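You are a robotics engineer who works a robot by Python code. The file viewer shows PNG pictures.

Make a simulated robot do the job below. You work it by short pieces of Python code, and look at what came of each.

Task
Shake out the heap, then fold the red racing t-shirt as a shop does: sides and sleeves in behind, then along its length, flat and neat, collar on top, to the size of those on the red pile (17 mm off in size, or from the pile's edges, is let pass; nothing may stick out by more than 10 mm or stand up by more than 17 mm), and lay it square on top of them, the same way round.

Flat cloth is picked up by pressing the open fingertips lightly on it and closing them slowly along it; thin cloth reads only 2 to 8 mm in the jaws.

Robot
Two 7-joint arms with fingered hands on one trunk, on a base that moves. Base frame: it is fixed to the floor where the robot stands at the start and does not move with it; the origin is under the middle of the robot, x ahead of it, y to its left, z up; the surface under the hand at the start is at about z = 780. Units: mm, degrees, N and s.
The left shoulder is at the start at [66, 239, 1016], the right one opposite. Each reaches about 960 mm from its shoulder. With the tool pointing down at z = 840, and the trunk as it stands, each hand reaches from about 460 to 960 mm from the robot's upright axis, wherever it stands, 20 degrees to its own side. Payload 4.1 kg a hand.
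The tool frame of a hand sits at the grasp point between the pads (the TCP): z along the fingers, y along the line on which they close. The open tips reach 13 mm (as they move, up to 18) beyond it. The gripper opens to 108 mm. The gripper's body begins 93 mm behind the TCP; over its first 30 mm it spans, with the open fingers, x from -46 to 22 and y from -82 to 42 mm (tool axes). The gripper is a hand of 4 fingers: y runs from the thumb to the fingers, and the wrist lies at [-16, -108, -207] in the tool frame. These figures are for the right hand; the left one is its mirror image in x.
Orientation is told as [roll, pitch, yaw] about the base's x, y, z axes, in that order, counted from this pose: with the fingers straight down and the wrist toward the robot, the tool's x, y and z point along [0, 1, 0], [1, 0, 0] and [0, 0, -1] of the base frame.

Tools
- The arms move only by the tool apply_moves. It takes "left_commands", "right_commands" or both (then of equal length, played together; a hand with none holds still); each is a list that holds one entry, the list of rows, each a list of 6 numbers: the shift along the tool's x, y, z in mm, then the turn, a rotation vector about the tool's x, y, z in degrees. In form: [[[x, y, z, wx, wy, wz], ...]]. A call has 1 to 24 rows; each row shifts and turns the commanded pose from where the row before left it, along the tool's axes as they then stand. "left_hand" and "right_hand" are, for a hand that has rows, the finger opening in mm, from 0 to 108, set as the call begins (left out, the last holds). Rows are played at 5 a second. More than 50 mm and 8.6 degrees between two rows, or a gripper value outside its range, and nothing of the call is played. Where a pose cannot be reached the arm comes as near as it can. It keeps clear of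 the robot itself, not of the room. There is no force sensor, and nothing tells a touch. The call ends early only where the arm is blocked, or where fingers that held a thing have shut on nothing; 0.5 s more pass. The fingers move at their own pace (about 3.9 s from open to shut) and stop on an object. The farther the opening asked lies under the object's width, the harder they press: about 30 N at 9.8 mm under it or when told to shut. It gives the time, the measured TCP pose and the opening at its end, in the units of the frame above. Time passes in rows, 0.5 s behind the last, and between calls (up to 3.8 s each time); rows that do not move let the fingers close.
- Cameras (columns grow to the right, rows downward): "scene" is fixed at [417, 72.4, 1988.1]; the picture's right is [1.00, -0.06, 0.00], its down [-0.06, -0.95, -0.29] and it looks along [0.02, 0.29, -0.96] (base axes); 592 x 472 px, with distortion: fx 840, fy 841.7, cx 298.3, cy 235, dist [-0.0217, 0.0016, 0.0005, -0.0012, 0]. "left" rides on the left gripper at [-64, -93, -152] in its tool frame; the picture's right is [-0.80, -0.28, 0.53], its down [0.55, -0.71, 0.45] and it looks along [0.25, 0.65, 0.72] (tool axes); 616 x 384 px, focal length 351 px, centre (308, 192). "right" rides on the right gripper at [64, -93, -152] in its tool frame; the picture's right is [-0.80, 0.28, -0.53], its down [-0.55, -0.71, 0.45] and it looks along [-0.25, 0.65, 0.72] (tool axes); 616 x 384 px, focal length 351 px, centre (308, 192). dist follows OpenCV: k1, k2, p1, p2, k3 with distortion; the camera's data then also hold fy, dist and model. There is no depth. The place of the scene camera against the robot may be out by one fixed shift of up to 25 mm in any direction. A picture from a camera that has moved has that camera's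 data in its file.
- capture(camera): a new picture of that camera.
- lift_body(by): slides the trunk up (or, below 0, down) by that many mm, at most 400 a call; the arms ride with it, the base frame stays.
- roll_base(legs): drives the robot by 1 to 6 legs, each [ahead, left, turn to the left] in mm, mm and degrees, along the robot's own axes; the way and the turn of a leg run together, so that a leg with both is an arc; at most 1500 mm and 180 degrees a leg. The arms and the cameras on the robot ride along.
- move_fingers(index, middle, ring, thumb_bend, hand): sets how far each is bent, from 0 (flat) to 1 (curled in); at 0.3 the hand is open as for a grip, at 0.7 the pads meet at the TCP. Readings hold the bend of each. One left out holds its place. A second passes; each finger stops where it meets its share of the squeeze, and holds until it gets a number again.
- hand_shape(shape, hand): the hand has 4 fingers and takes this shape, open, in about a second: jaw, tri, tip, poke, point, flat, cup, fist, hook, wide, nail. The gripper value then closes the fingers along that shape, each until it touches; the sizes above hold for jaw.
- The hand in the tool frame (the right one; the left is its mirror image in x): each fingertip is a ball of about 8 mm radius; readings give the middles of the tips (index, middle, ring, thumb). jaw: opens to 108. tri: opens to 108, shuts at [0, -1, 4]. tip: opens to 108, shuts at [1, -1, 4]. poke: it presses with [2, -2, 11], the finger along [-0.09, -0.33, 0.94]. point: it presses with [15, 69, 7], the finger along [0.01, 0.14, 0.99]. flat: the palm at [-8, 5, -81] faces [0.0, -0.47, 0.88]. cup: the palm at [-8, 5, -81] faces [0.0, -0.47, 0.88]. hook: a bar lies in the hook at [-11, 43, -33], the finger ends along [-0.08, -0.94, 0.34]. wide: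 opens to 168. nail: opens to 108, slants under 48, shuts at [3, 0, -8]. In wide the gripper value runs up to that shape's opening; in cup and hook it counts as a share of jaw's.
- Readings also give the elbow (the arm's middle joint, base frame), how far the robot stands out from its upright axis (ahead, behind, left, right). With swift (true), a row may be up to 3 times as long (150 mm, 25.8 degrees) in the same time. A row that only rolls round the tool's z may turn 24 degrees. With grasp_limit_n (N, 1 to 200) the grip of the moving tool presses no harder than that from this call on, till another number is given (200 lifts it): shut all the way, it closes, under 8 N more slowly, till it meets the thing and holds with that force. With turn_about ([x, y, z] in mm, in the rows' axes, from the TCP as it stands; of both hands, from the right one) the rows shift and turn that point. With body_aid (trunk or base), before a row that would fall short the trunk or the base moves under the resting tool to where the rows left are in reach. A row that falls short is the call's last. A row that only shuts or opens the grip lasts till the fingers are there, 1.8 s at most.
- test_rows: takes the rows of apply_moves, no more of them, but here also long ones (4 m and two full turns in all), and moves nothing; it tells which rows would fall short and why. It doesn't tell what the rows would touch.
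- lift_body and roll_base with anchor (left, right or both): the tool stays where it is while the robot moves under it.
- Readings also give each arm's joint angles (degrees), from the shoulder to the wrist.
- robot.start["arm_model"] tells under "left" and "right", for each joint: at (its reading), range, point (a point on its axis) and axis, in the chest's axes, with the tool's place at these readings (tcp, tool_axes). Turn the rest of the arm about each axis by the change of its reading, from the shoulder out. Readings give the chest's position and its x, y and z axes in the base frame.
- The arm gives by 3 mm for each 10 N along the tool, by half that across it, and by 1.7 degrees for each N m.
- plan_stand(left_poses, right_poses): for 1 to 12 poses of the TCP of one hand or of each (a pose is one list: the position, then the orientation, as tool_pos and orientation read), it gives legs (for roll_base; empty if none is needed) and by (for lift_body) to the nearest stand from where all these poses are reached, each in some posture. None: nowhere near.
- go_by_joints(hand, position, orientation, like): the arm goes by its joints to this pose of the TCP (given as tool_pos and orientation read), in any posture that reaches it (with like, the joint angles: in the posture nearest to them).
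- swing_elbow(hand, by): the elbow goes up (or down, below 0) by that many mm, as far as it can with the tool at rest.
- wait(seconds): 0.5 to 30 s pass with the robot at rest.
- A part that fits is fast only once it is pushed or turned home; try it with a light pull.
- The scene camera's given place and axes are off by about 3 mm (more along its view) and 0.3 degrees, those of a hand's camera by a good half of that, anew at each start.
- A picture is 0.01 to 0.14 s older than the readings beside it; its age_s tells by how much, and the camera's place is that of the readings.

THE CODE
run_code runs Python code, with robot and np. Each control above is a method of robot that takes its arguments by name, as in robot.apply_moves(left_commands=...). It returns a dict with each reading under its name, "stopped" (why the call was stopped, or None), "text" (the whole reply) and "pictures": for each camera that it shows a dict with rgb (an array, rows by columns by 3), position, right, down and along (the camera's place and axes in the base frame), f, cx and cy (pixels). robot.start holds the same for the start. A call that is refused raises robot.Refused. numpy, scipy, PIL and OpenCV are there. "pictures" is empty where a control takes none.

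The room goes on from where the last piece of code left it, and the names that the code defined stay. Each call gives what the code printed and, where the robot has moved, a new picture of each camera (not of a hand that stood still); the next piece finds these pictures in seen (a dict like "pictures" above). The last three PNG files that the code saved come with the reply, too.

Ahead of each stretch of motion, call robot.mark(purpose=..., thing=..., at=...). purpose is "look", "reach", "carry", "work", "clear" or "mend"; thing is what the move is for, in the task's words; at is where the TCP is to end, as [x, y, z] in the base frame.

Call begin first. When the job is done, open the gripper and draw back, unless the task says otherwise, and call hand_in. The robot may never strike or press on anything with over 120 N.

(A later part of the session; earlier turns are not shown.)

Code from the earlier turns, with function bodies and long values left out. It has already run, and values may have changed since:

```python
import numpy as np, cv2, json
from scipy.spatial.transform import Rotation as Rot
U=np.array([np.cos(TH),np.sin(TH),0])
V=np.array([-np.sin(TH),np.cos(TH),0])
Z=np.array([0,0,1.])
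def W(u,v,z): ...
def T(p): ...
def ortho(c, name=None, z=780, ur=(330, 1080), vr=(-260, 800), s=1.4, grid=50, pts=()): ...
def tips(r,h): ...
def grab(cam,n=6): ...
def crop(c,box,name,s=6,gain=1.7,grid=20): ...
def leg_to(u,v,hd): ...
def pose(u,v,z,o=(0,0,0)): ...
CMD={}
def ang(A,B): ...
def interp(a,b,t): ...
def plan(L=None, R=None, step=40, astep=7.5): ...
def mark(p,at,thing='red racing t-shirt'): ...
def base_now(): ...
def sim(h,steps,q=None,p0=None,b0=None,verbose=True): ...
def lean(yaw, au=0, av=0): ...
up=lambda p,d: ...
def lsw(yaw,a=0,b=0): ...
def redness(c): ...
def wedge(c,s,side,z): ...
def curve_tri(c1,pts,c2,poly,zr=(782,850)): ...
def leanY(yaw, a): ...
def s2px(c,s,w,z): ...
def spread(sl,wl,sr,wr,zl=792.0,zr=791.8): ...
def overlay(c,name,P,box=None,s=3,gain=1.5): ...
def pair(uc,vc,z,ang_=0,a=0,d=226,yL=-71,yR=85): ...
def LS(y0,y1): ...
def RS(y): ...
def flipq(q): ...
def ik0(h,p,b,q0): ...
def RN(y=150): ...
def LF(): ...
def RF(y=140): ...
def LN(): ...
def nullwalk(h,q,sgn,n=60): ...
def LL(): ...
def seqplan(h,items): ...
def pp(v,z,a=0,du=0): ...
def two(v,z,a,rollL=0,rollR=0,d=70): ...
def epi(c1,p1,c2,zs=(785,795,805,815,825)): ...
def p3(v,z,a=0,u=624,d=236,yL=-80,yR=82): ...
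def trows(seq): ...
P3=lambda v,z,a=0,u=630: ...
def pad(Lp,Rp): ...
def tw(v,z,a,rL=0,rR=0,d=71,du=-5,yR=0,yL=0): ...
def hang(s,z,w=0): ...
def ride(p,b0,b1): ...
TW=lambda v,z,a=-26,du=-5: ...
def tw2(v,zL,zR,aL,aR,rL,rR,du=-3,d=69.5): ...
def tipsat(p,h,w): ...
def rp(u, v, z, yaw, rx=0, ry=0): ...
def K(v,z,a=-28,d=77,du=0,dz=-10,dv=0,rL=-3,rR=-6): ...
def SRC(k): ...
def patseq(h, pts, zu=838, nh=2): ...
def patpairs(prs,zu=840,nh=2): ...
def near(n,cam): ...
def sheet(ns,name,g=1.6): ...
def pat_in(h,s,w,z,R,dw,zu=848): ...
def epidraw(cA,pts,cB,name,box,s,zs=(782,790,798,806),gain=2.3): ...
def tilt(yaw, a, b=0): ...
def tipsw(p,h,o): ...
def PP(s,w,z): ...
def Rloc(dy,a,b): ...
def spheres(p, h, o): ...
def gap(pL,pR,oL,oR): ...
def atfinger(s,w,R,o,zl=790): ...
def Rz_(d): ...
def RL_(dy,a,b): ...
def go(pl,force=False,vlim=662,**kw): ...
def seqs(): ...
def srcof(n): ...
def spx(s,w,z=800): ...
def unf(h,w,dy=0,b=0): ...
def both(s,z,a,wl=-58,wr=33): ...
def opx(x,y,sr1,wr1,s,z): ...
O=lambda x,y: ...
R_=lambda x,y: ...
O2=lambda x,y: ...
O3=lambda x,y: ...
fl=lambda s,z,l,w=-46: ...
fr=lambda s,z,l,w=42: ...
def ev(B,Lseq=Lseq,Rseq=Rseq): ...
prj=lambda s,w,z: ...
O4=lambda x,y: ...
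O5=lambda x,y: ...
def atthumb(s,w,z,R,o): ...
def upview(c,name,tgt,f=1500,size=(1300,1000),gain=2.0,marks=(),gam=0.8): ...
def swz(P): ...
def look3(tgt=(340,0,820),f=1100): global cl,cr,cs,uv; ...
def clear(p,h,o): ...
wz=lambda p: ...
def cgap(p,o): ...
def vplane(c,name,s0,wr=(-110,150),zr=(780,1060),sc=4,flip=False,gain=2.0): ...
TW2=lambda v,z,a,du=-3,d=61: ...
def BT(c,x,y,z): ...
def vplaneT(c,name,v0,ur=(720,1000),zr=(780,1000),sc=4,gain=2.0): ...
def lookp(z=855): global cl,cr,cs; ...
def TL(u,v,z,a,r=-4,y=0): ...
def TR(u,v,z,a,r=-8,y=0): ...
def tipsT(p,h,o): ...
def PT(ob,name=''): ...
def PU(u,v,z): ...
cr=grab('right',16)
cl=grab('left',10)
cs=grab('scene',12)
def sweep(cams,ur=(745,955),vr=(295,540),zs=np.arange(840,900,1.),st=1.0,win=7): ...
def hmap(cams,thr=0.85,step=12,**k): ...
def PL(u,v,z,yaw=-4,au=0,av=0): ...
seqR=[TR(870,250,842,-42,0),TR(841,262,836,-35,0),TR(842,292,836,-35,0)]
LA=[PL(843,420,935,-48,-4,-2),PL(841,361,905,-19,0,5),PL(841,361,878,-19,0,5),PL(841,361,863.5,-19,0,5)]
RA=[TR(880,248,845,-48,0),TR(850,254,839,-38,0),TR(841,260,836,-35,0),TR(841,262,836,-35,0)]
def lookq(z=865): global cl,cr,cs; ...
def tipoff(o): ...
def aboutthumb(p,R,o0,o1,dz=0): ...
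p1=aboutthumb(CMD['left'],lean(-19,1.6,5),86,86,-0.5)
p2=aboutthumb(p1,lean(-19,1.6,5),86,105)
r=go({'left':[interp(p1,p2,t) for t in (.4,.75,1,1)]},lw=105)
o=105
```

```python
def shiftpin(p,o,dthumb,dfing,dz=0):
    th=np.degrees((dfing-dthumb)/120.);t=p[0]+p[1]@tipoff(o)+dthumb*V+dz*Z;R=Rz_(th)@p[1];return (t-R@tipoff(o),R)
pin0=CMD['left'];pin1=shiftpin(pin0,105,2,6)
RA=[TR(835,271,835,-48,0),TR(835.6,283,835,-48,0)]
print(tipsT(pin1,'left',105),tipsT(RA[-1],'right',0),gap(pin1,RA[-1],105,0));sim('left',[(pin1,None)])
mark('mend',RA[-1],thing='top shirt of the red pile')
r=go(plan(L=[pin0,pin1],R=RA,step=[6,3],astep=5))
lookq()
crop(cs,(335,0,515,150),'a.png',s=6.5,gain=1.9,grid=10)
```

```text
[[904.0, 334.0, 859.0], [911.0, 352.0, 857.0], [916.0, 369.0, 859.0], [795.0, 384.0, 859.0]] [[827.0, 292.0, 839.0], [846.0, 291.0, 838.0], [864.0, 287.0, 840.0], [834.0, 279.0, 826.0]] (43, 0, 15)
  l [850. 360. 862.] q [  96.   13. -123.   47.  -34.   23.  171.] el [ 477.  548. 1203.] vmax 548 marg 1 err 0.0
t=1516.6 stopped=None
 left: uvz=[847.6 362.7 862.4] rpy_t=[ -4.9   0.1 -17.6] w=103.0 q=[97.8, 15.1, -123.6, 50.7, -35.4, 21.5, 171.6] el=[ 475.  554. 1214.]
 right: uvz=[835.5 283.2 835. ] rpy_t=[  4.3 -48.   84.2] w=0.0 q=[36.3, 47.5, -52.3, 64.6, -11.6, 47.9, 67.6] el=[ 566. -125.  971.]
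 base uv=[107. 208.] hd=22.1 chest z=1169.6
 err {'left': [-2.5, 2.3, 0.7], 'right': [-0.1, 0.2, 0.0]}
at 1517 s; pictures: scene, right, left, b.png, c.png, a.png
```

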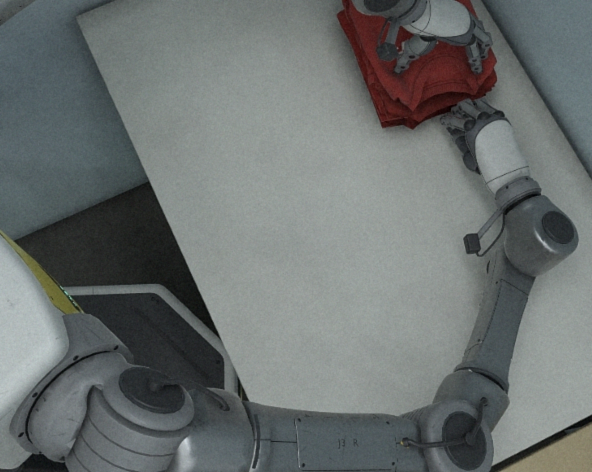

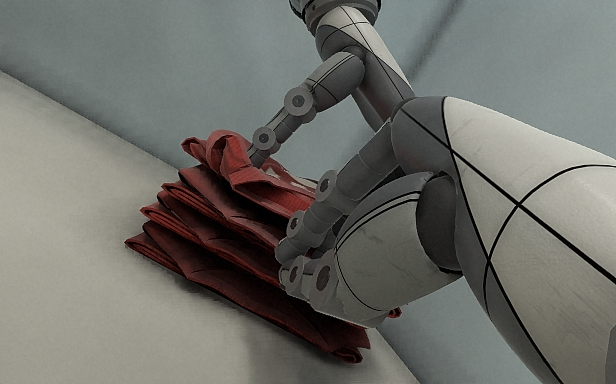

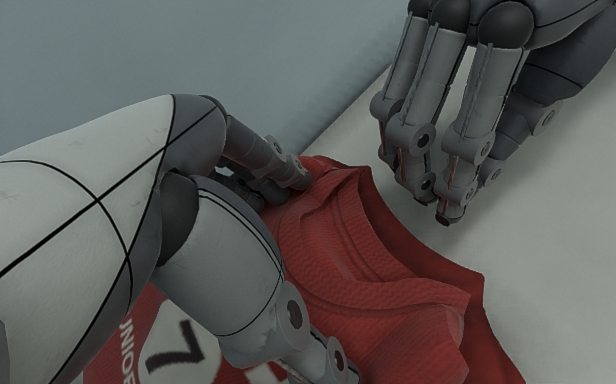

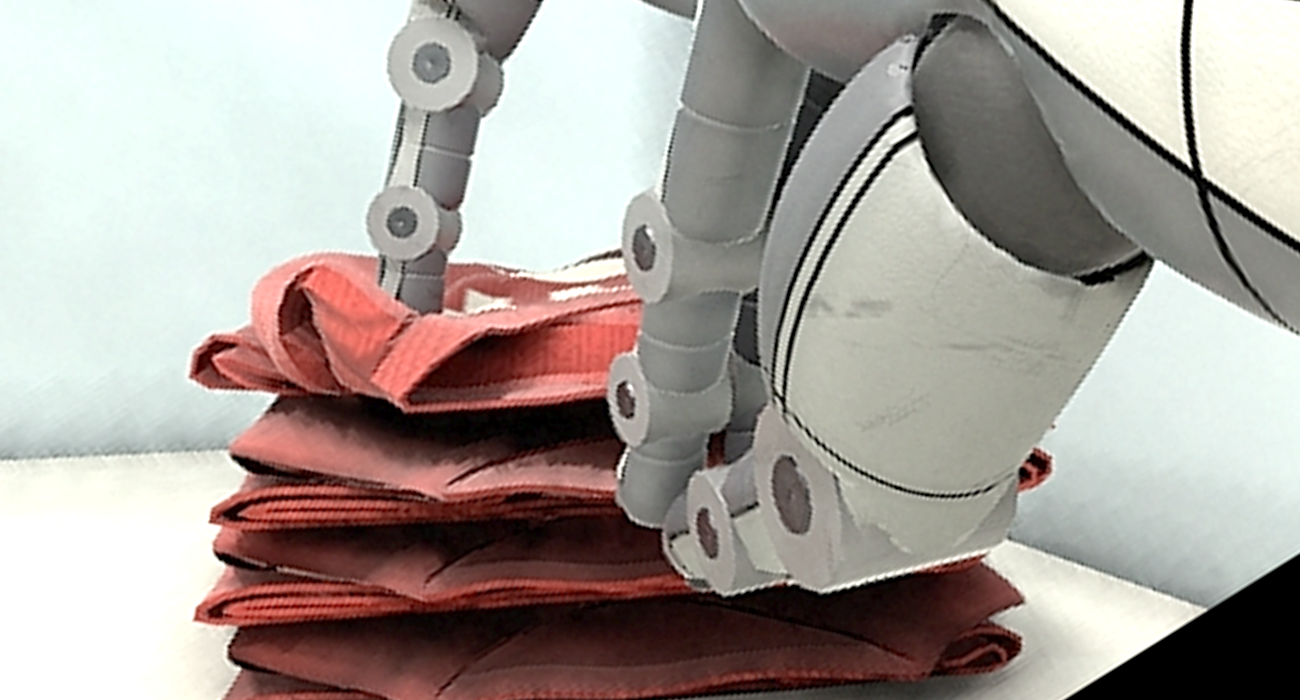

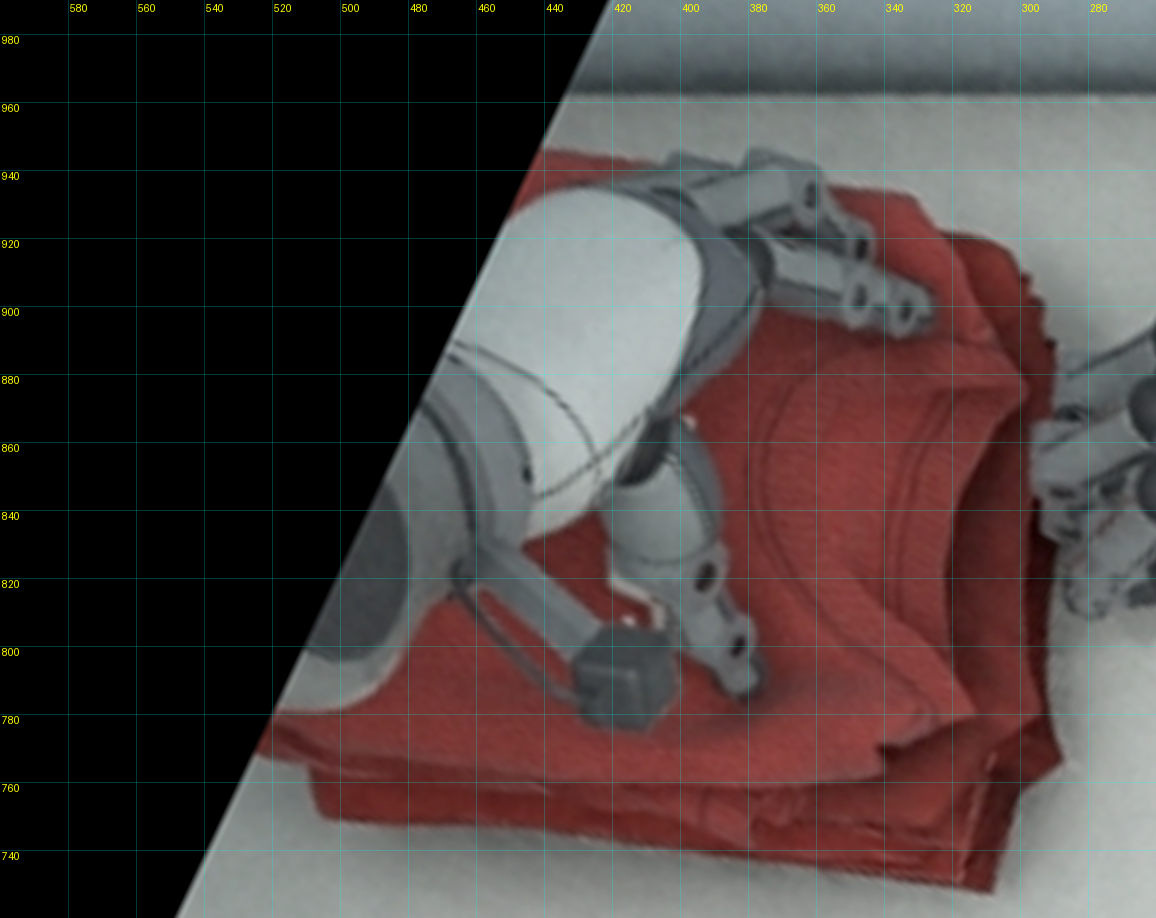

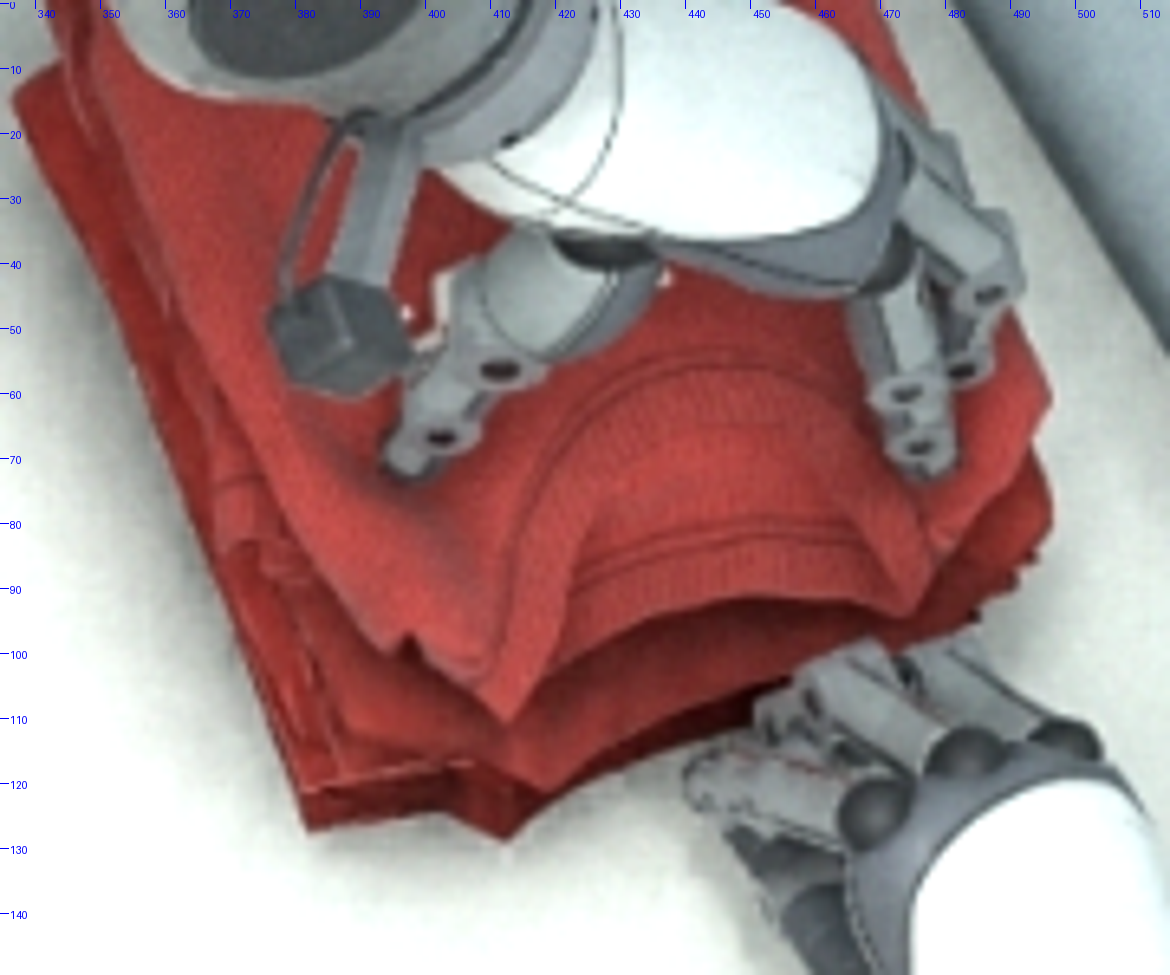

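```python
pin2=shiftpin(CMD['left'],105,0,0,-3.0);pin2=aboutthumb(pin2,Rot.from_rotvec(np.radians(-0.6)*V).as_matrix()@pin2[1],105,105,-1.0)
print(tipsT(pin2,'left',105))
mark('mend',TR(836,291,835,-48,0),thing='top shirt of the red pile')
r=go({'left':[interp(CMD['left'],pin2,.5),pin2,pin2]},quiet=True)
print(T(np.array(r['left_tool_pos'])-pin2[0]).round(1),r['left_fingertips'],[T(x).round(1).tolist() for x in tips(r,'left')])
pin3=shiftpin(pin2,105,-3,-1)
r=go(plan(L=[pin3],R=[TR(836,291,835,-48,0)],step=2))
print(r['left_fingertips'],[T(x).round(1).tolist() for x in tips(r,'left')])
lookq()
crop(cs,(335,0,515,150),'a.png',s=6.5,gain=1.9,grid=10)
```

```text
[[904.0, 334.0, 856.0], [911.0, 352.0, 854.0], [916.0, 369.0, 857.0], [795.0, 384.0, 855.0]]
[-2.1  2.6  2.3] [[-7.9, 59.7, 3.7], [9.9, 60.9, 4.4], [28.6, 59.6, 0.7], [7.2, -56.9, 2.7]] [[902.6, 337.5, 858.3], [909.0, 354.0, 856.1], [913.4, 372.5, 858.2], [795.7, 386.6, 856.6]]
t=1519.7 stopped=None
 left: uvz=[848.1 360.8 859.5] rpy_t=[ -4.7  -0.7 -16.3] w=102.6 q=[98.5, 14.7, -125.2, 51.6, -35.7, 19.4, 174.4] el=[ 476.  551. 1218.]
 right: uvz=[836.  289.8 835.3] rpy_t=[  4.3 -48.   84.1] w=0.0 q=[36.7, 46.9, -52.5, 64.4, -11.7, 47.4, 67.8] el=[ 568. -121.  971.]
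 base uv=[107. 208.] hd=22.1 chest z=1169.6
 err {'left': [-2.3, 2.4, 1.2], 'right': [0.0, -1.2, 0.3]}
[[-7.9, 59.7, 3.7], [9.9, 60.9, 4.4], [28.6, 59.6, 0.7], [6.9, -58.0, 1.8]] [[903.1, 336.2, 857.2], [909.3, 352.8, 855.0], [913.3, 371.3, 857.2], [794.4, 383.5, 856.4]]
at 1530 s; pictures: scene, right, left, b.png, c.png, a.png
```

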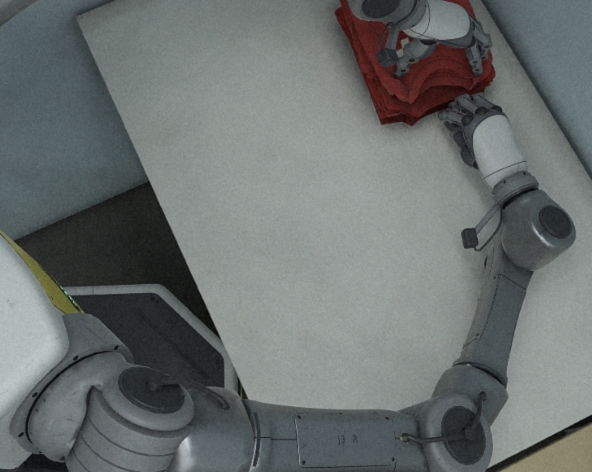

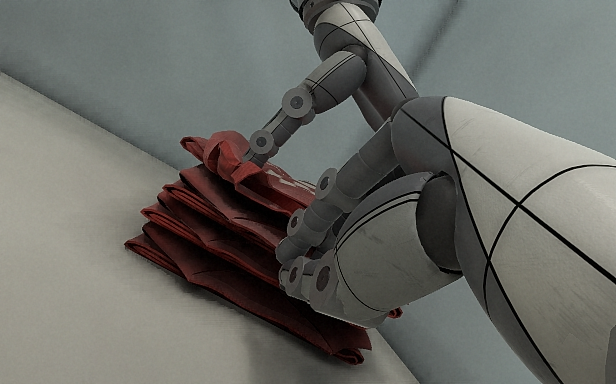

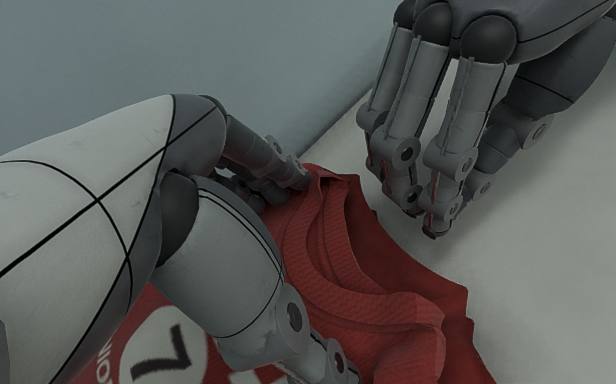

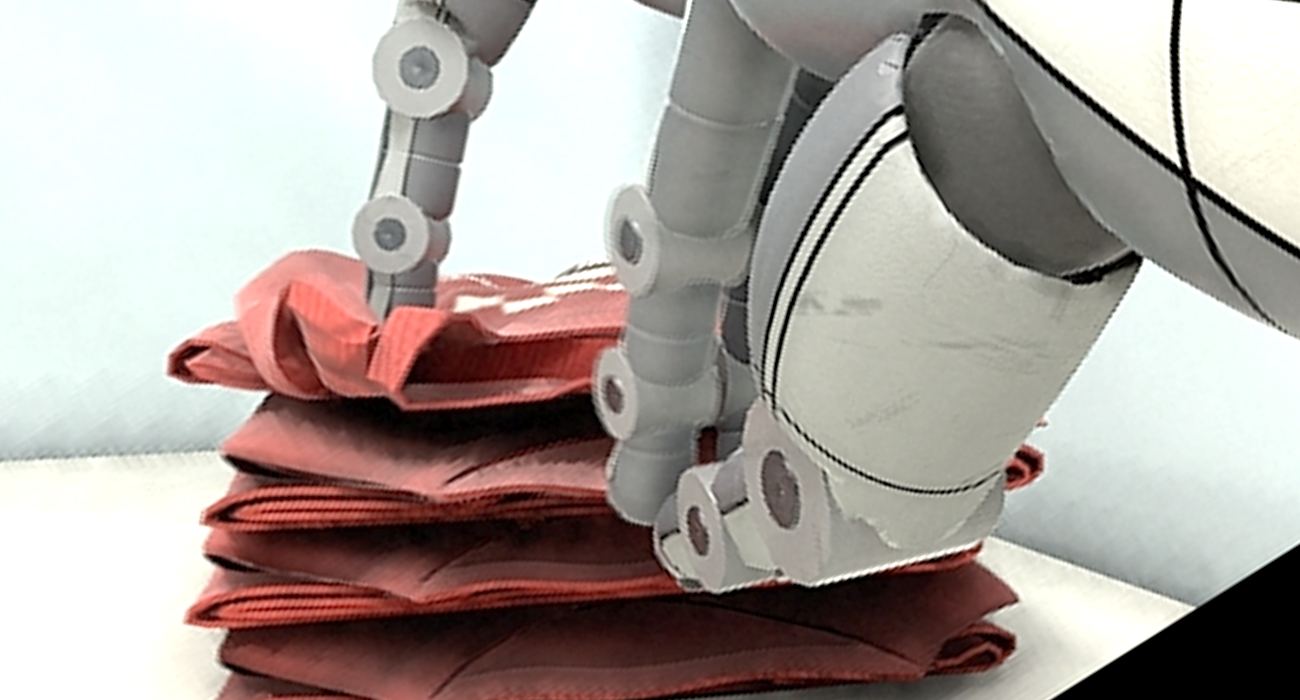

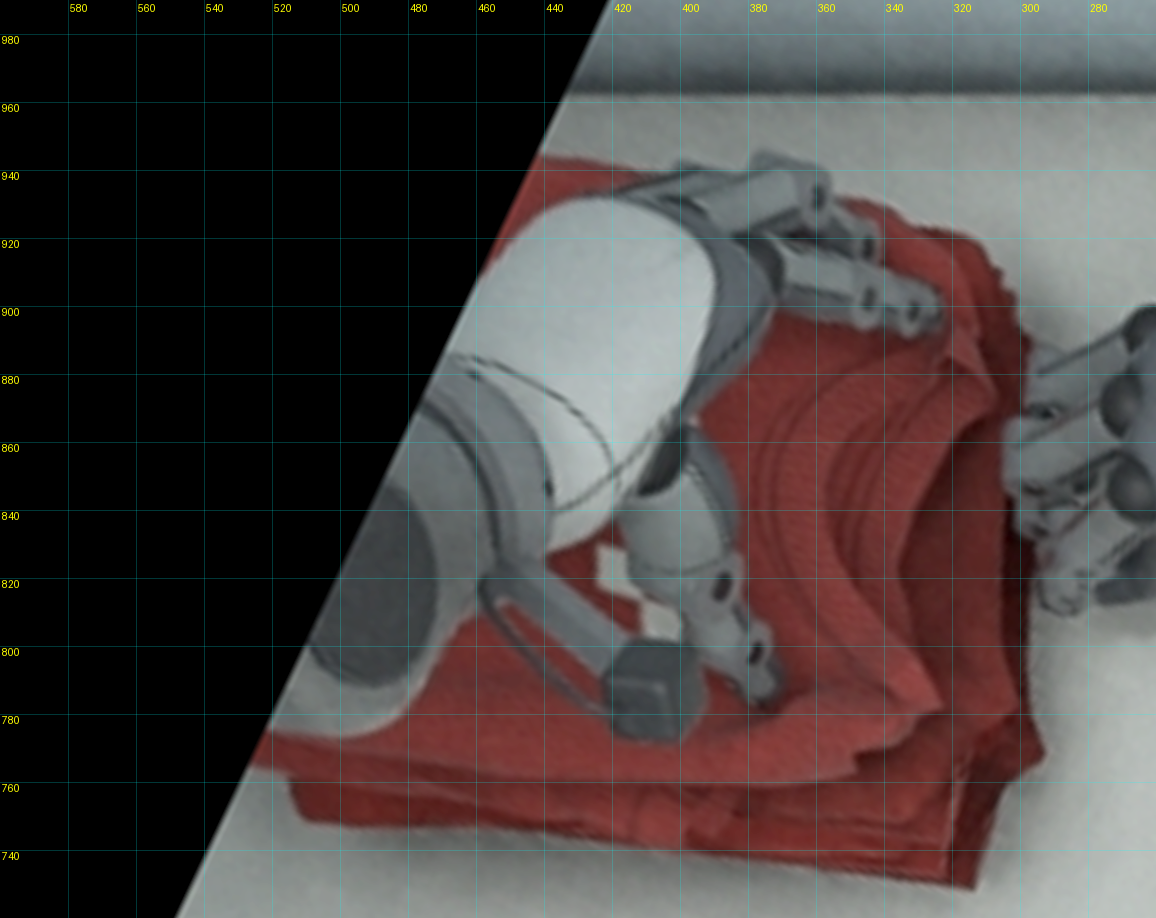

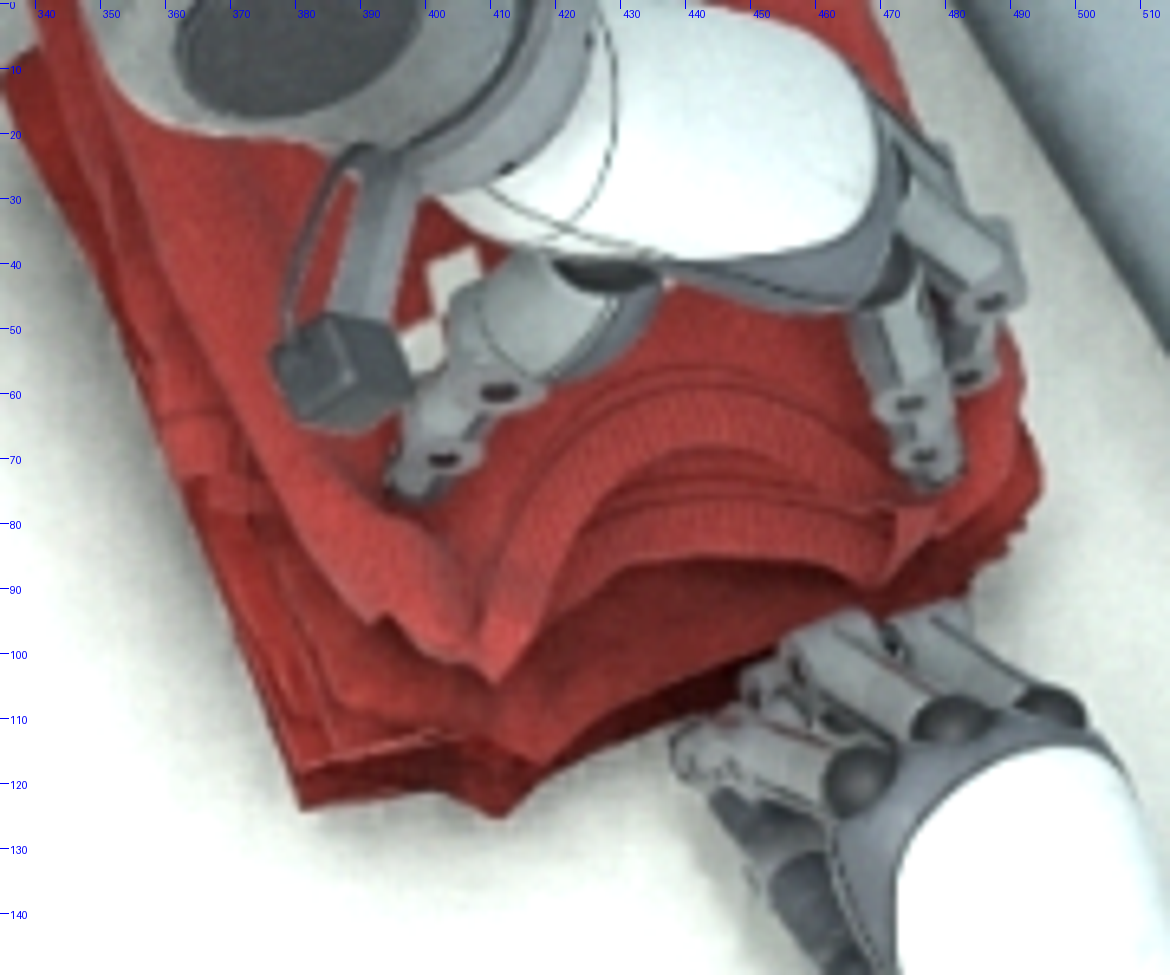

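```python
LA=[up(CMD['left'],18),PL(846,385,915,-35,-2,2),TL(845,475,945,-10,-10,14)]
RA=[TR(836,280,836,-48,0),TR(870,255,843,-52,0),TR(905,246,848,-56,0)]
mark('clear',LA[-1])
r=go(plan(L=LA,R=RA,step=[7,15,22],astep=7),vlim=645)
def lookr():
    global cl,cr,cs
    cl=grab('left',6);cr=grab('right',8);cs=grab('scene',8)
    ortho(cl,'a.png',z=868,ur=(720,990),vr=(260,600),s=3.4,grid=20)
    upview(cr,'b.png',PU(850,360,850),f=1500,size=(1400,700),gain=2.3)
    ortho(cs,'c.png',z=860,ur=(720,990),vr=(260,600),s=3.4,grid=20)
lookr()
```

```text
t=1535.0 stopped=None
 left: uvz=[844.4 476.7 945.9] rpy_t=[ 11.6   8.  -79.2] w=106.9 q=[91.6, 19.5, -102.5, 28.8, -33.2, 64.2, 88.0] el=[ 466.  586. 1191.]
 right: uvz=[905.5 246.5 847.7] rpy_t=[  5.1 -55.6  83.9] w=0.0 q=[44.8, 39.6, -54.5, 34.3, -3.4, 71.4, 63.2] el=[595. -56. 978.]
 base uv=[107. 208.] hd=22.1 chest z=1169.6
 err {'left': [-0.6, 1.7, 0.9], 'right': [0.5, 0.5, -0.3]}
at 1535 s; pictures: scene, right, left, a.png, b.png, c.png
```

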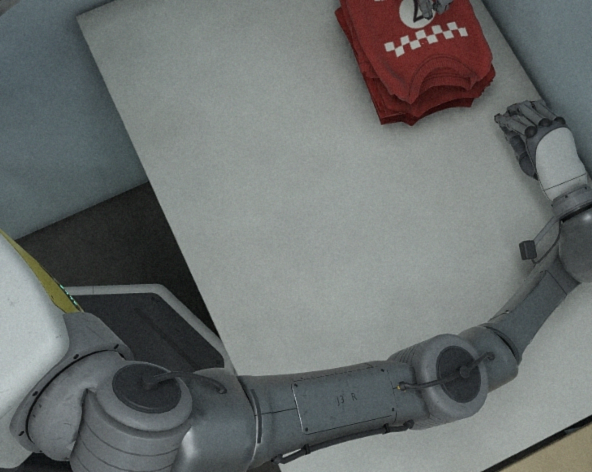

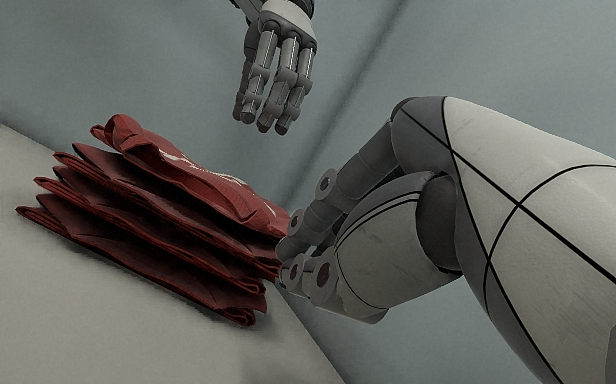

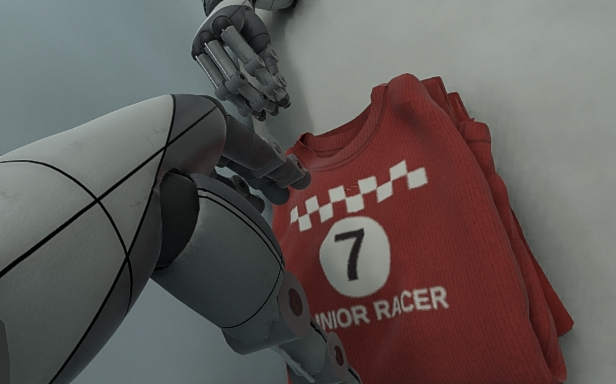

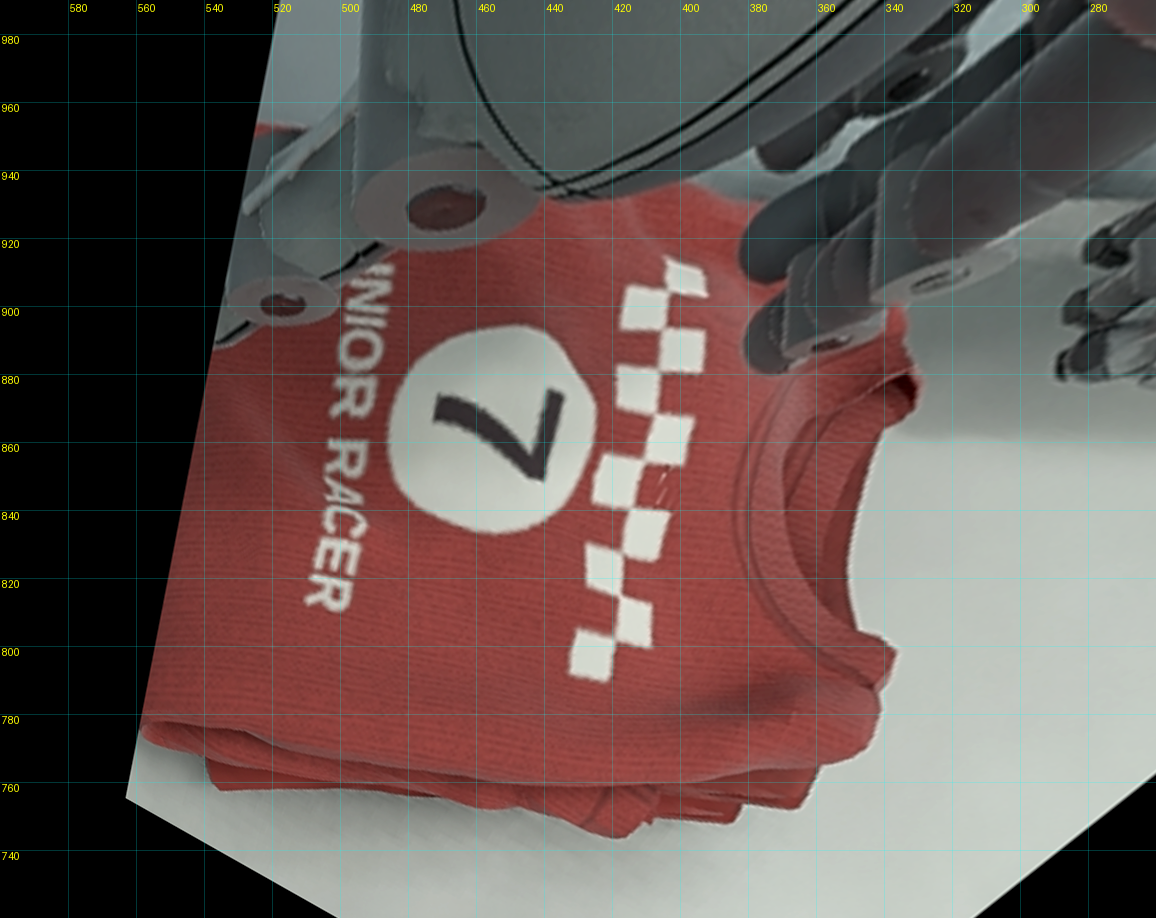

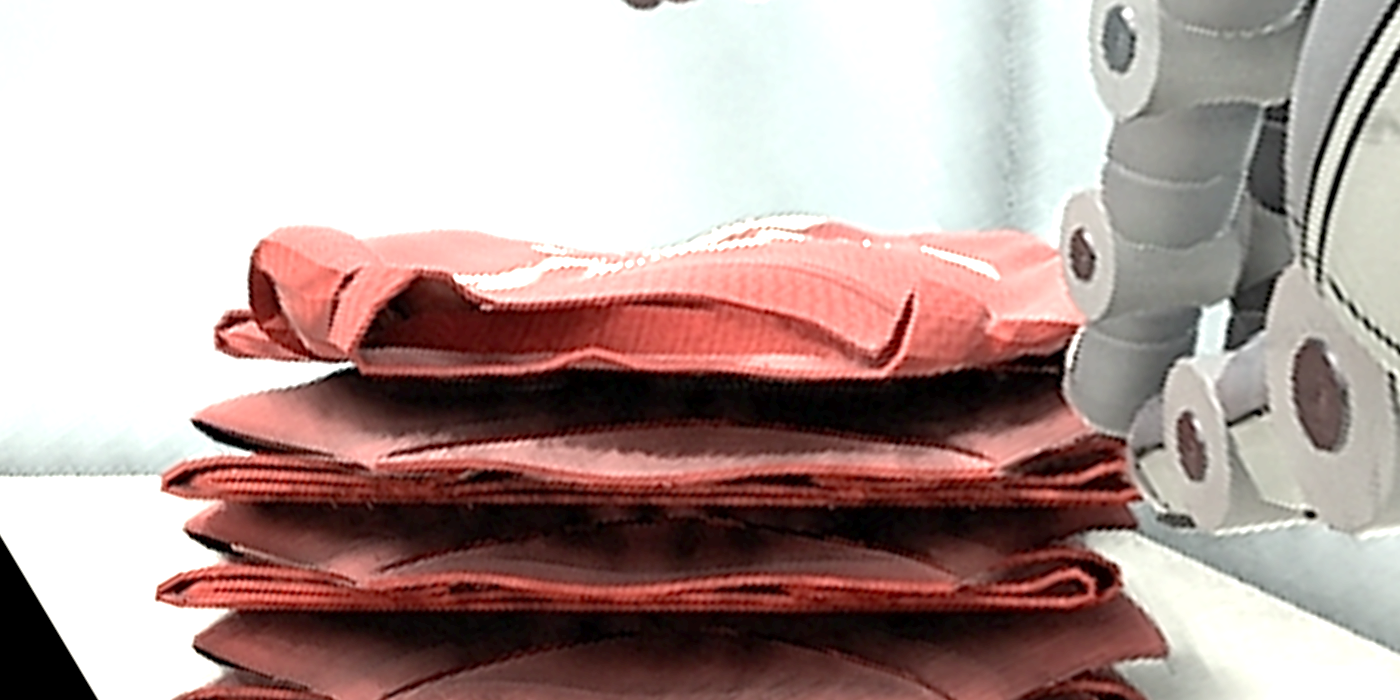

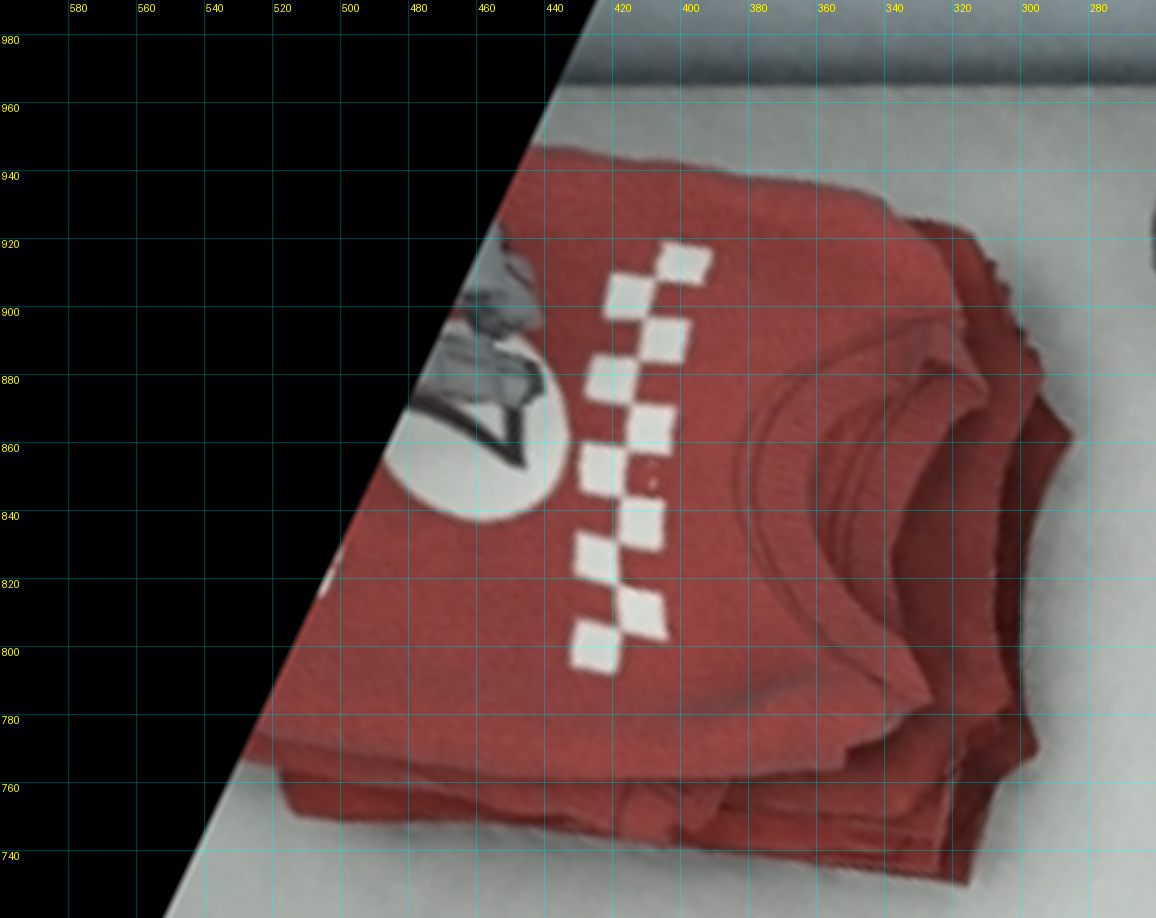

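```python
def paddleR(pitch,yaw=-5.5,tip=0,fa=49):
    # left hand, palm toward -v, fingers toward +u, thumb up
    c,s=np.cos(np.radians(fa)),np.sin(np.radians(fa))
    R=np.column_stack([-Z,s*U+c*V,c*U-s*V])
    R=Rot.from_rotvec(np.radians(-tip)*U).as_matrix()@R
    R=Rot.from_rotvec(np.radians(pitch)*V).as_matrix()@R
    return Rz_(yaw)@R
print(np.linalg.det(paddleR(0)))
for pitch in (15,25,35):
    R=paddleR(pitch);tip=np.array([10,114,-21.]);p=(W(895,578,835)-R@tip,R)
    print(pitch,T(p[0]).round(0),'wrist',T(p[0]+R@np.array([16,-108,-207.])).round(0),'knuckle',T(p[0]+R@np.array([12,24,-100.])).round(0),ang(CMD['left'][1],R))
    m=interp(CMD['left'],p,.5);m=(m[0]+Z*60,m[1])
    sim('left',[(m,None),(up(p,60),None),(p,None)])
print('two rods')
for yaw in (0,-10):
    sim('left',[(PL(850,540,930,-40,0,0),None),(PL(855,582,900,yaw,0,0),None),(PL(855,582,850,yaw,0,0),None),(PL(853,555,850,yaw,0,0),None)])
```

```text
1.0
15 [819. 494. 863.] wrist [615. 600. 904.] knuckle [779. 590. 864.] 148.59385910072314
  l [832. 485. 964.] q [ 76.  33. -86.  48. -15.  42. 130.] el [ 404.  689. 1124.] vmax 689 marg 19 err 0.0
  l [819. 494. 923.] q [ 47.  36. -62.  83.  -4. -13. 159.] el [298. 717. 975.] vmax 731 marg 13 err 0.0
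  l [819. 494. 863.] q [ 41.  29. -57.  75.  -8.  -7. 155.] el [289. 684. 932.] vmax 684 marg 17 err 0.0
25 [825. 494. 875.] wrist [631. 598. 952.] knuckle [786. 589. 884.] 150.89458853654412
  l [835. 484. 970.] q [ 80.  33. -91.  47. -18.  42. 139.] el [ 411.  685. 1148.] vmax 685 marg 19 err 0.0
  l [825. 494. 935.] q [ 63.  43. -81.  86.   5. -16. 172.] el [ 332.  746. 1073.] vmax 746 marg 0 err 0.0
  l [825. 494. 875.] q [ 56.  38. -77.  79.   0. -13. 169.] el [ 325.  726. 1020.] vmax 726 marg 3 err 0.0
35 [833. 493. 885.] wrist [655. 596. 996.] knuckle [796. 588. 902.] 153.40860992219515
  l [839. 484. 975.] q [ 84.  32. -95.  45. -21.  43. 147.] el [ 421.  674. 1170.] vmax 674 marg 19 err 0.0
  l [833. 493. 945.] q [ 79.  44. -98.  87.  25. -15. 172.] el [ 365.  739. 1163.] vmax 739 marg 0 err 0.0
  l [833. 493. 885.] q [ 71.  40. -94.  82.  19. -14. 171.] el [ 363.  730. 1107.] vmax 730 marg 1 err 0.0
two rods
  l [850. 540. 930.] q [  88.   26. -103.   32.  -31.   50.  122.] el [ 445.  633. 1178.] vmax 633 marg 23 err 0.0
  l [855. 582. 900.] q [  99.   27. -135.   49.  -28.   22.  172.] el [ 444.  627. 1248.] vmax 652 marg 0 err 0.0
  l [855. 582. 850.] q [  94.   25. -135.   46.  -28.   20.  170.] el [ 449.  625. 1209.] vmax 625 marg 2 err 0.0
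  l [853. 555. 850.] q [  98.   22. -140.   50.  -23.   17.  172.] el [ 456.  607. 1225.] vmax 607 marg 0 err 0.0
  l [850. 540. 930.] q [  88.   26. -103.   32.  -31.   50.  122.] el [ 445.  633. 1178.] vmax 633 marg 23 err 0.0
  l [855. 582. 900.] q [  92.   30. -118.   44.  -38.   30.  160.] el [ 435.  651. 1209.] vmax 653 marg 12 err 0.0
  l [855. 582. 850.] q [  87.   27. -117.   40.  -38.   28.  157.] el [ 438.  645. 1171.] vmax 645 marg 15 err 0.0
  l [853. 555. 850.] q [  89.   26. -119.   43.  -39.   26.  162.] el [ 443.  637. 1183.] vmax 637 marg 10 err 0.0
at 1535 s; pictures: none, as the robot has not moved
```

```python
R=paddleR(13);tipF=np.array([10,114,-21.])
pad0=(W(902,582,833)-R@tipF,R);pad1=(W(900,535,833)-R@tipF,R)
fence=TR(829,288,835,-48,0)
bn=base_now();out=[]
for u_ in (107,70):
 for v_ in (150,110,70):
  for hd in (22,12,2):
   for cz in (1170,1100):
    b=np.array([u_,v_,hd,cz])
    pl0=ride(CMD['left'],bn,b);pr0=ride(CMD['right'],bn,b)
    m=interp(pl0,up(pad0,90),.5);m=(m[0]+Z*25,m[1])
    q,res=sim('left',[(m,None),(up(pad0,90),None),(pad0,None),(pad1,None)],p0=pl0,b0=b,verbose=False)
    qr,rr=sim('right',[(fence,None)],p0=pr0,b0=b,verbose=False)
    out.append((u_,v_,hd,cz,round(max(x[0] for x in res),1),round(max(x[1] for x in res)),round(min(x[2] for x in res)),round(rr[0][0],1),round(rr[0][2]),q.round(0).tolist()))
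for x in sorted(out,key=lambda x:x[5]):
    if x[4]<1 and x[7]<1: print(x)
```

```text
(70, 70, 22, 1100, np.float64(0.2), 611, 0, np.float64(0.0), 37, [84.0, 40.0, -112.0, 76.0, 119.0, 27.0, 80.0])
(107, 70, 22, 1170, np.float64(0.0), 619, 10, np.float64(0.0), 38, [42.0, 33.0, -56.0, 65.0, -0.0, 6.0, 149.0])
(70, 70, 12, 1170, np.float64(0.0), 623, 21, np.float64(0.3), 16, [36.0, 41.0, -48.0, 68.0, 7.0, 4.0, 142.0])
(107, 70, 12, 1170, np.float64(0.0), 638, 23, np.float64(0.0), 34, [31.0, 43.0, -45.0, 77.0, 7.0, 1.0, 140.0])
(107, 70, 22, 1100, np.float64(0.0), 642, 5, np.float64(0.0), 41, [47.0, 40.0, -60.0, 74.0, -2.0, 1.0, 158.0])
(70, 110, 22, 1170, np.float64(0.2), 644, 8, np.float64(0.0), 35, [46.0, 27.0, -54.0, 67.0, 37.0, -3.0, 109.0])
(70, 70, 12, 1100, np.float64(0.0), 644, 13, np.float64(0.0), 32, [40.0, 48.0, -52.0, 77.0, 5.0, -1.0, 151.0])
(107, 110, 22, 1170, np.float64(0.0), 653, 14, np.float64(0.0), 40, [41.0, 31.0, -54.0, 69.0, -3.0, 1.0, 148.0])
(70, 110, 12, 1170, np.float64(0.0), 653, 21, np.float64(0.0), 18, [35.0, 37.0, -46.0, 72.0, 3.0, -1.0, 143.0])
(70, 110, 22, 1100, np.float64(0.2), 658, 8, np.float64(0.0), 39, [49.0, 33.0, -56.0, 74.0, 26.0, -8.0, 126.0])
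(107, 70, 12, 1100, np.float64(0.0), 660, 16, np.float64(0.0), 36, [35.0, 51.0, -48.0, 85.0, 5.0, -4.0, 150.0])
(107, 70, 2, 1100, np.float64(0.0), 664, 26, np.float64(0.0), 26, [18.0, 57.0, -32.0, 94.0, 12.0, -8.0, 141.0])
(107, 110, 12, 1170, np.float64(0.0), 669, 23, np.float64(0.0), 34, [29.0, 40.0, -44.0, 80.0, 2.0, -4.0, 142.0])
(70, 150, 22, 1170, np.float64(0.1), 671, 6, np.float64(0.0), 37, [44.0, 24.0, -53.0, 66.0, 15.0, -4.0, 128.0])
(107, 110, 2, 1170, np.float64(0.0), 674, 27, np.float64(0.2), 12, [16.0, 46.0, -30.0, 89.0, 7.0, -7.0, 134.0])
(107, 110, 22, 1100, np.float64(0.0), 676, 6, np.float64(0.0), 44, [47.0, 38.0, -59.0, 78.0, -5.0, -5.0, 159.0])
(70, 110, 12, 1100, np.float64(0.0), 677, 12, np.float64(0.0), 34, [40.0, 45.0, -51.0, 80.0, 1.0, -6.0, 153.0])
(70, 150, 12, 1170, np.float64(0.0), 683, 21, np.float64(0.0), 26, [34.0, 34.0, -45.0, 74.0, -2.0, -5.0, 144.0])
(107, 150, 22, 1170, np.float64(0.0), 685, 14, np.float64(0.0), 43, [40.0, 28.0, -53.0, 72.0, -7.0, -3.0, 149.0])
(107, 110, 12, 1100, np.float64(0.0), 692, 14, np.float64(0.0), 37, [34.0, 48.0, -48.0, 88.0, 0.0, -9.0, 152.0])
(107, 110, 2, 1100, np.float64(0.0), 696, 23, np.float64(0.0), 34, [19.0, 54.0, -32.0, 97.0, 6.0, -12.0, 144.0])
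(107, 150, 12, 1170, np.float64(0.0), 700, 22, np.float64(0.0), 35, [29.0, 37.0, -43.0, 83.0, -3.0, -8.0, 144.0])
(107, 150, 2, 1170, np.float64(0.0), 703, 27, np.float64(0.0), 21, [16.0, 42.0, -30.0, 91.0, 1.0, -11.0, 137.0])
(107, 150, 22, 1100, np.float64(0.0), 708, 5, np.float64(0.0), 48, [46.0, 35.0, -59.0, 80.0, -8.0, -9.0, 161.0])
(70, 150, 12, 1100, np.float64(0.0), 708, 11, np.float64(0.0), 34, [39.0, 42.0, -51.0, 83.0, -3.0, -11.0, 155.0])
(70, 150, 2, 1100, np.float64(0.0), 715, 19, np.float64(0.2), 12, [25.0, 50.0, -37.0, 92.0, 2.0, -14.0, 148.0])
(107, 150, 12, 1100, np.float64(0.0), 723, 12, np.float64(0.0), 37, [35.0, 45.0, -48.0, 91.0, -4.0, -14.0, 155.0])
(107, 150, 2, 1100, np.float64(0.0), 726, 20, np.float64(0.0), 36, [20.0, 51.0, -34.0, 99.0, 0.0, -17.0, 148.0])
at 1535 s; pictures: none, as the robot has not moved
```

```python
b=np.array([107,70,18,1210.])
pl0=ride(CMD['left'],bn,b);print(T(pl0[0]).round(0),gap(pl0,CMD['right'],106,0))
sim('right',[(None,np.array([bn[0],bn[1],bn[2],1210])),(None,b),(fence,None)])
m=interp(pl0,up(pad0,75),.5);m=(m[0]+Z*15,m[1])
q,res=sim('left',[(m,None),(up(pad0,75),None),(pad0,None),(pad1,None)],p0=pl0,b0=b)
sv=CMD['left'];CMD['left']=pl0;pp=plan(L=[m,up(pad0,75),pad0],step=25,astep=7.5)['left'];CMD['left']=sv
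for p in pp[::2]+[pp[-1]]:
    print([T(p[0]+p[1]@np.array(x,float)).round(0).tolist() for x in [(-9,114,-21),(28,114,-24),(7,-50,-10),(-64,-93,-152),(16,-108,-207)]])
```

```text
[862. 284. 985.] (42, 7, 4)
  r [905. 246. 848.] q [  53.   34. -107.   19.   47.   83.   52.] el [ 605.    0. 1022.] vmax 0 marg 17 err 0.4
  r [905. 246. 848.] q [  66.   17. -147.   21.   88.   76.   47.] el [ 596.  -55. 1043.] vmax -5 marg 0 err 18.3
  r [829. 288. 835.] q [  81.   21. -146.   59.   93.   66.   25.] el [ 632.  -42. 1147.] vmax -42 marg 0 err 0.0
  l [844. 391. 975.] q [ 71.  35. -83.  37. -11.  52. 121.] el [ 421.  543. 1136.] vmax 543 marg 19 err 0.0
  l [825. 498. 934.] q [ 42.  44. -56.  70.   8.   7. 148.] el [ 285.  607. 1024.] vmax 607 marg 24 err 0.0
  l [825. 498. 859.] q [ 40.  36. -54.  57.   8.  15. 141.] el [295. 569. 985.] vmax 589 marg 28 err 0.0
  l [823. 451. 859.] q [ 37.  34. -51.  64.   5.   8. 139.] el [287. 556. 966.] vmax 556 marg 33 err 0.0
[[871.0, 178.0, 996.0], [906.0, 185.0, 1005.0], [856.0, 343.0, 999.0], [759.0, 359.0, 1130.0], [826.0, 383.0, 1198.0]]
[[887.0, 205.0, 1011.0], [922.0, 218.0, 1016.0], [845.0, 363.0, 989.0], [755.0, 385.0, 1125.0], [821.0, 430.0, 1182.0]]
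[[903.0, 236.0, 1023.0], [935.0, 255.0, 1022.0], [834.0, 380.0, 980.0], [750.0, 411.0, 1118.0], [811.0, 474.0, 1162.0]]
[[917.0, 273.0, 1031.0], [946.0, 296.0, 1025.0], [823.0, 396.0, 973.0], [743.0, 435.0, 1111.0], [795.0, 514.0, 1139.0]]
[[929.0, 313.0, 1035.0], [953.0, 339.0, 1023.0], [813.0, 409.0, 967.0], [736.0, 458.0, 1103.0], [776.0, 547.0, 1114.0]]
[[938.0, 357.0, 1034.0], [956.0, 383.0, 1016.0], [803.0, 421.0, 962.0], [727.0, 479.0, 1095.0], [753.0, 574.0, 1089.0]]
[[942.0, 401.0, 1023.0], [955.0, 427.0, 1000.0], [795.0, 431.0, 954.0], [718.0, 499.0, 1082.0], [727.0, 594.0, 1059.0]]
[[942.0, 446.0, 1007.0], [949.0, 469.0, 979.0], [788.0, 441.0, 947.0], [709.0, 516.0, 1070.0], [701.0, 606.0, 1032.0]]
[[937.0, 489.0, 988.0], [938.0, 508.0, 956.0], [783.0, 450.0, 942.0], [700.0, 532.0, 1058.0], [675.0, 612.0, 1008.0]]
[[928.0, 529.0, 965.0], [924.0, 543.0, 931.0], [780.0, 460.0, 939.0], [692.0, 547.0, 1048.0], [650.0, 612.0, 988.0]]
[[914.0, 565.0, 940.0], [906.0, 572.0, 904.0], [779.0, 471.0, 938.0], [684.0, 560.0, 1039.0], [629.0, 608.0, 973.0]]
[[906.0, 582.0, 902.0], [896.0, 585.0, 866.0], [779.0, 477.0, 912.0], [680.0, 566.0, 1010.0], [619.0, 604.0, 942.0]]
[[906.0, 582.0, 852.0], [896.0, 585.0, 816.0], [779.0, 477.0, 862.0], [680.0, 566.0, 960.0], [619.0, 604.0, 892.0]]
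[[906.0, 582.0, 852.0], [896.0, 585.0, 816.0], [779.0, 477.0, 862.0], [680.0, 566.0, 960.0], [619.0, 604.0, 892.0]]
at 1535 s; pictures: none, as the robot has not moved
```

```python
b=np.array([107,70,19,bn[3]])
preF=TR(829,274,835,-48,0)
pL=TL(835,485,985,-8,-10,14)
sim('left',[(pL,None)])
qr,_=sim('right',[(preF,None),(None,(bn+b)/2),(None,b),(fence,None)])
pl0=ride(pL,bn,b);print(T(pl0[0]).round(0),[gap(ride(pL,bn,bn+(b-bn)*t),preF,106,0) for t in (.5,.75,1)])
m=interp(pl0,up(pad0,75),.5);m=(m[0]+Z*15,m[1])
q,res=sim('left',[(m,None),(up(pad0,75),None),(pad0,None),(pad1,None)],p0=pl0,b0=b)
print(leg_to(*b[:3]))
print([gap(interp(pl0,m,t),preF,108,0) for t in (0,.3,.6,1)])
```

```text
l [835. 485. 985.] q [  93.   22. -101.   30.  -32.   67.   88.] el [ 461.  597. 1208.] vmax 597 marg 28 err 0.0
  r [829. 274. 835.] q [ 35.  48. -52.  65. -11.  49.  67.] el [ 563. -130.  971.] vmax -99 marg 49 err 0.0
  r [829. 274. 835.] q [ 41.  40. -56.  60. -13.  45.  68.] el [ 575. -149.  963.] vmax -141 marg 58 err 0.0
  r [829. 274. 835.] q [ 47.  31. -59.  53. -13.  43.  68.] el [ 581. -159.  962.] vmax -156 marg 51 err 0.0
  r [829. 288. 835.] q [ 48.  29. -59.  51. -13.  42.  68.] el [ 582. -146.  962.] vmax -146 marg 49 err 0.0
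[849. 308. 985.] [(83, 0, 10), (58, 0, 11), (40, 0, 13)]
  l [837. 403. 974.] q [ 73.  37. -84.  41. -10.  52. 123.] el [ 409.  560. 1119.] vmax 560 marg 25 err 0.0
  l [825. 498. 934.] q [ 46.  47. -59.  74.   8.   5. 151.] el [ 284.  622. 1010.] vmax 622 marg 21 err 0.0
  l [825. 498. 859.] q [ 42.  39. -56.  63.   8.  11. 145.] el [289. 588. 965.] vmax 606 marg 24 err 0.0
  l [823. 451. 859.] q [ 39.  37. -53.  70.   4.   4. 144.] el [283. 575. 946.] vmax 575 marg 28 err 0.0
[-48.65626531364433, -128.85630322275878, -3.1000000000000014]
[(39, 0, 13), (63, 0, 19), (89, 0, 18), (129, 0, 17)]
at 1535 s; pictures: none, as the robot has not moved
```

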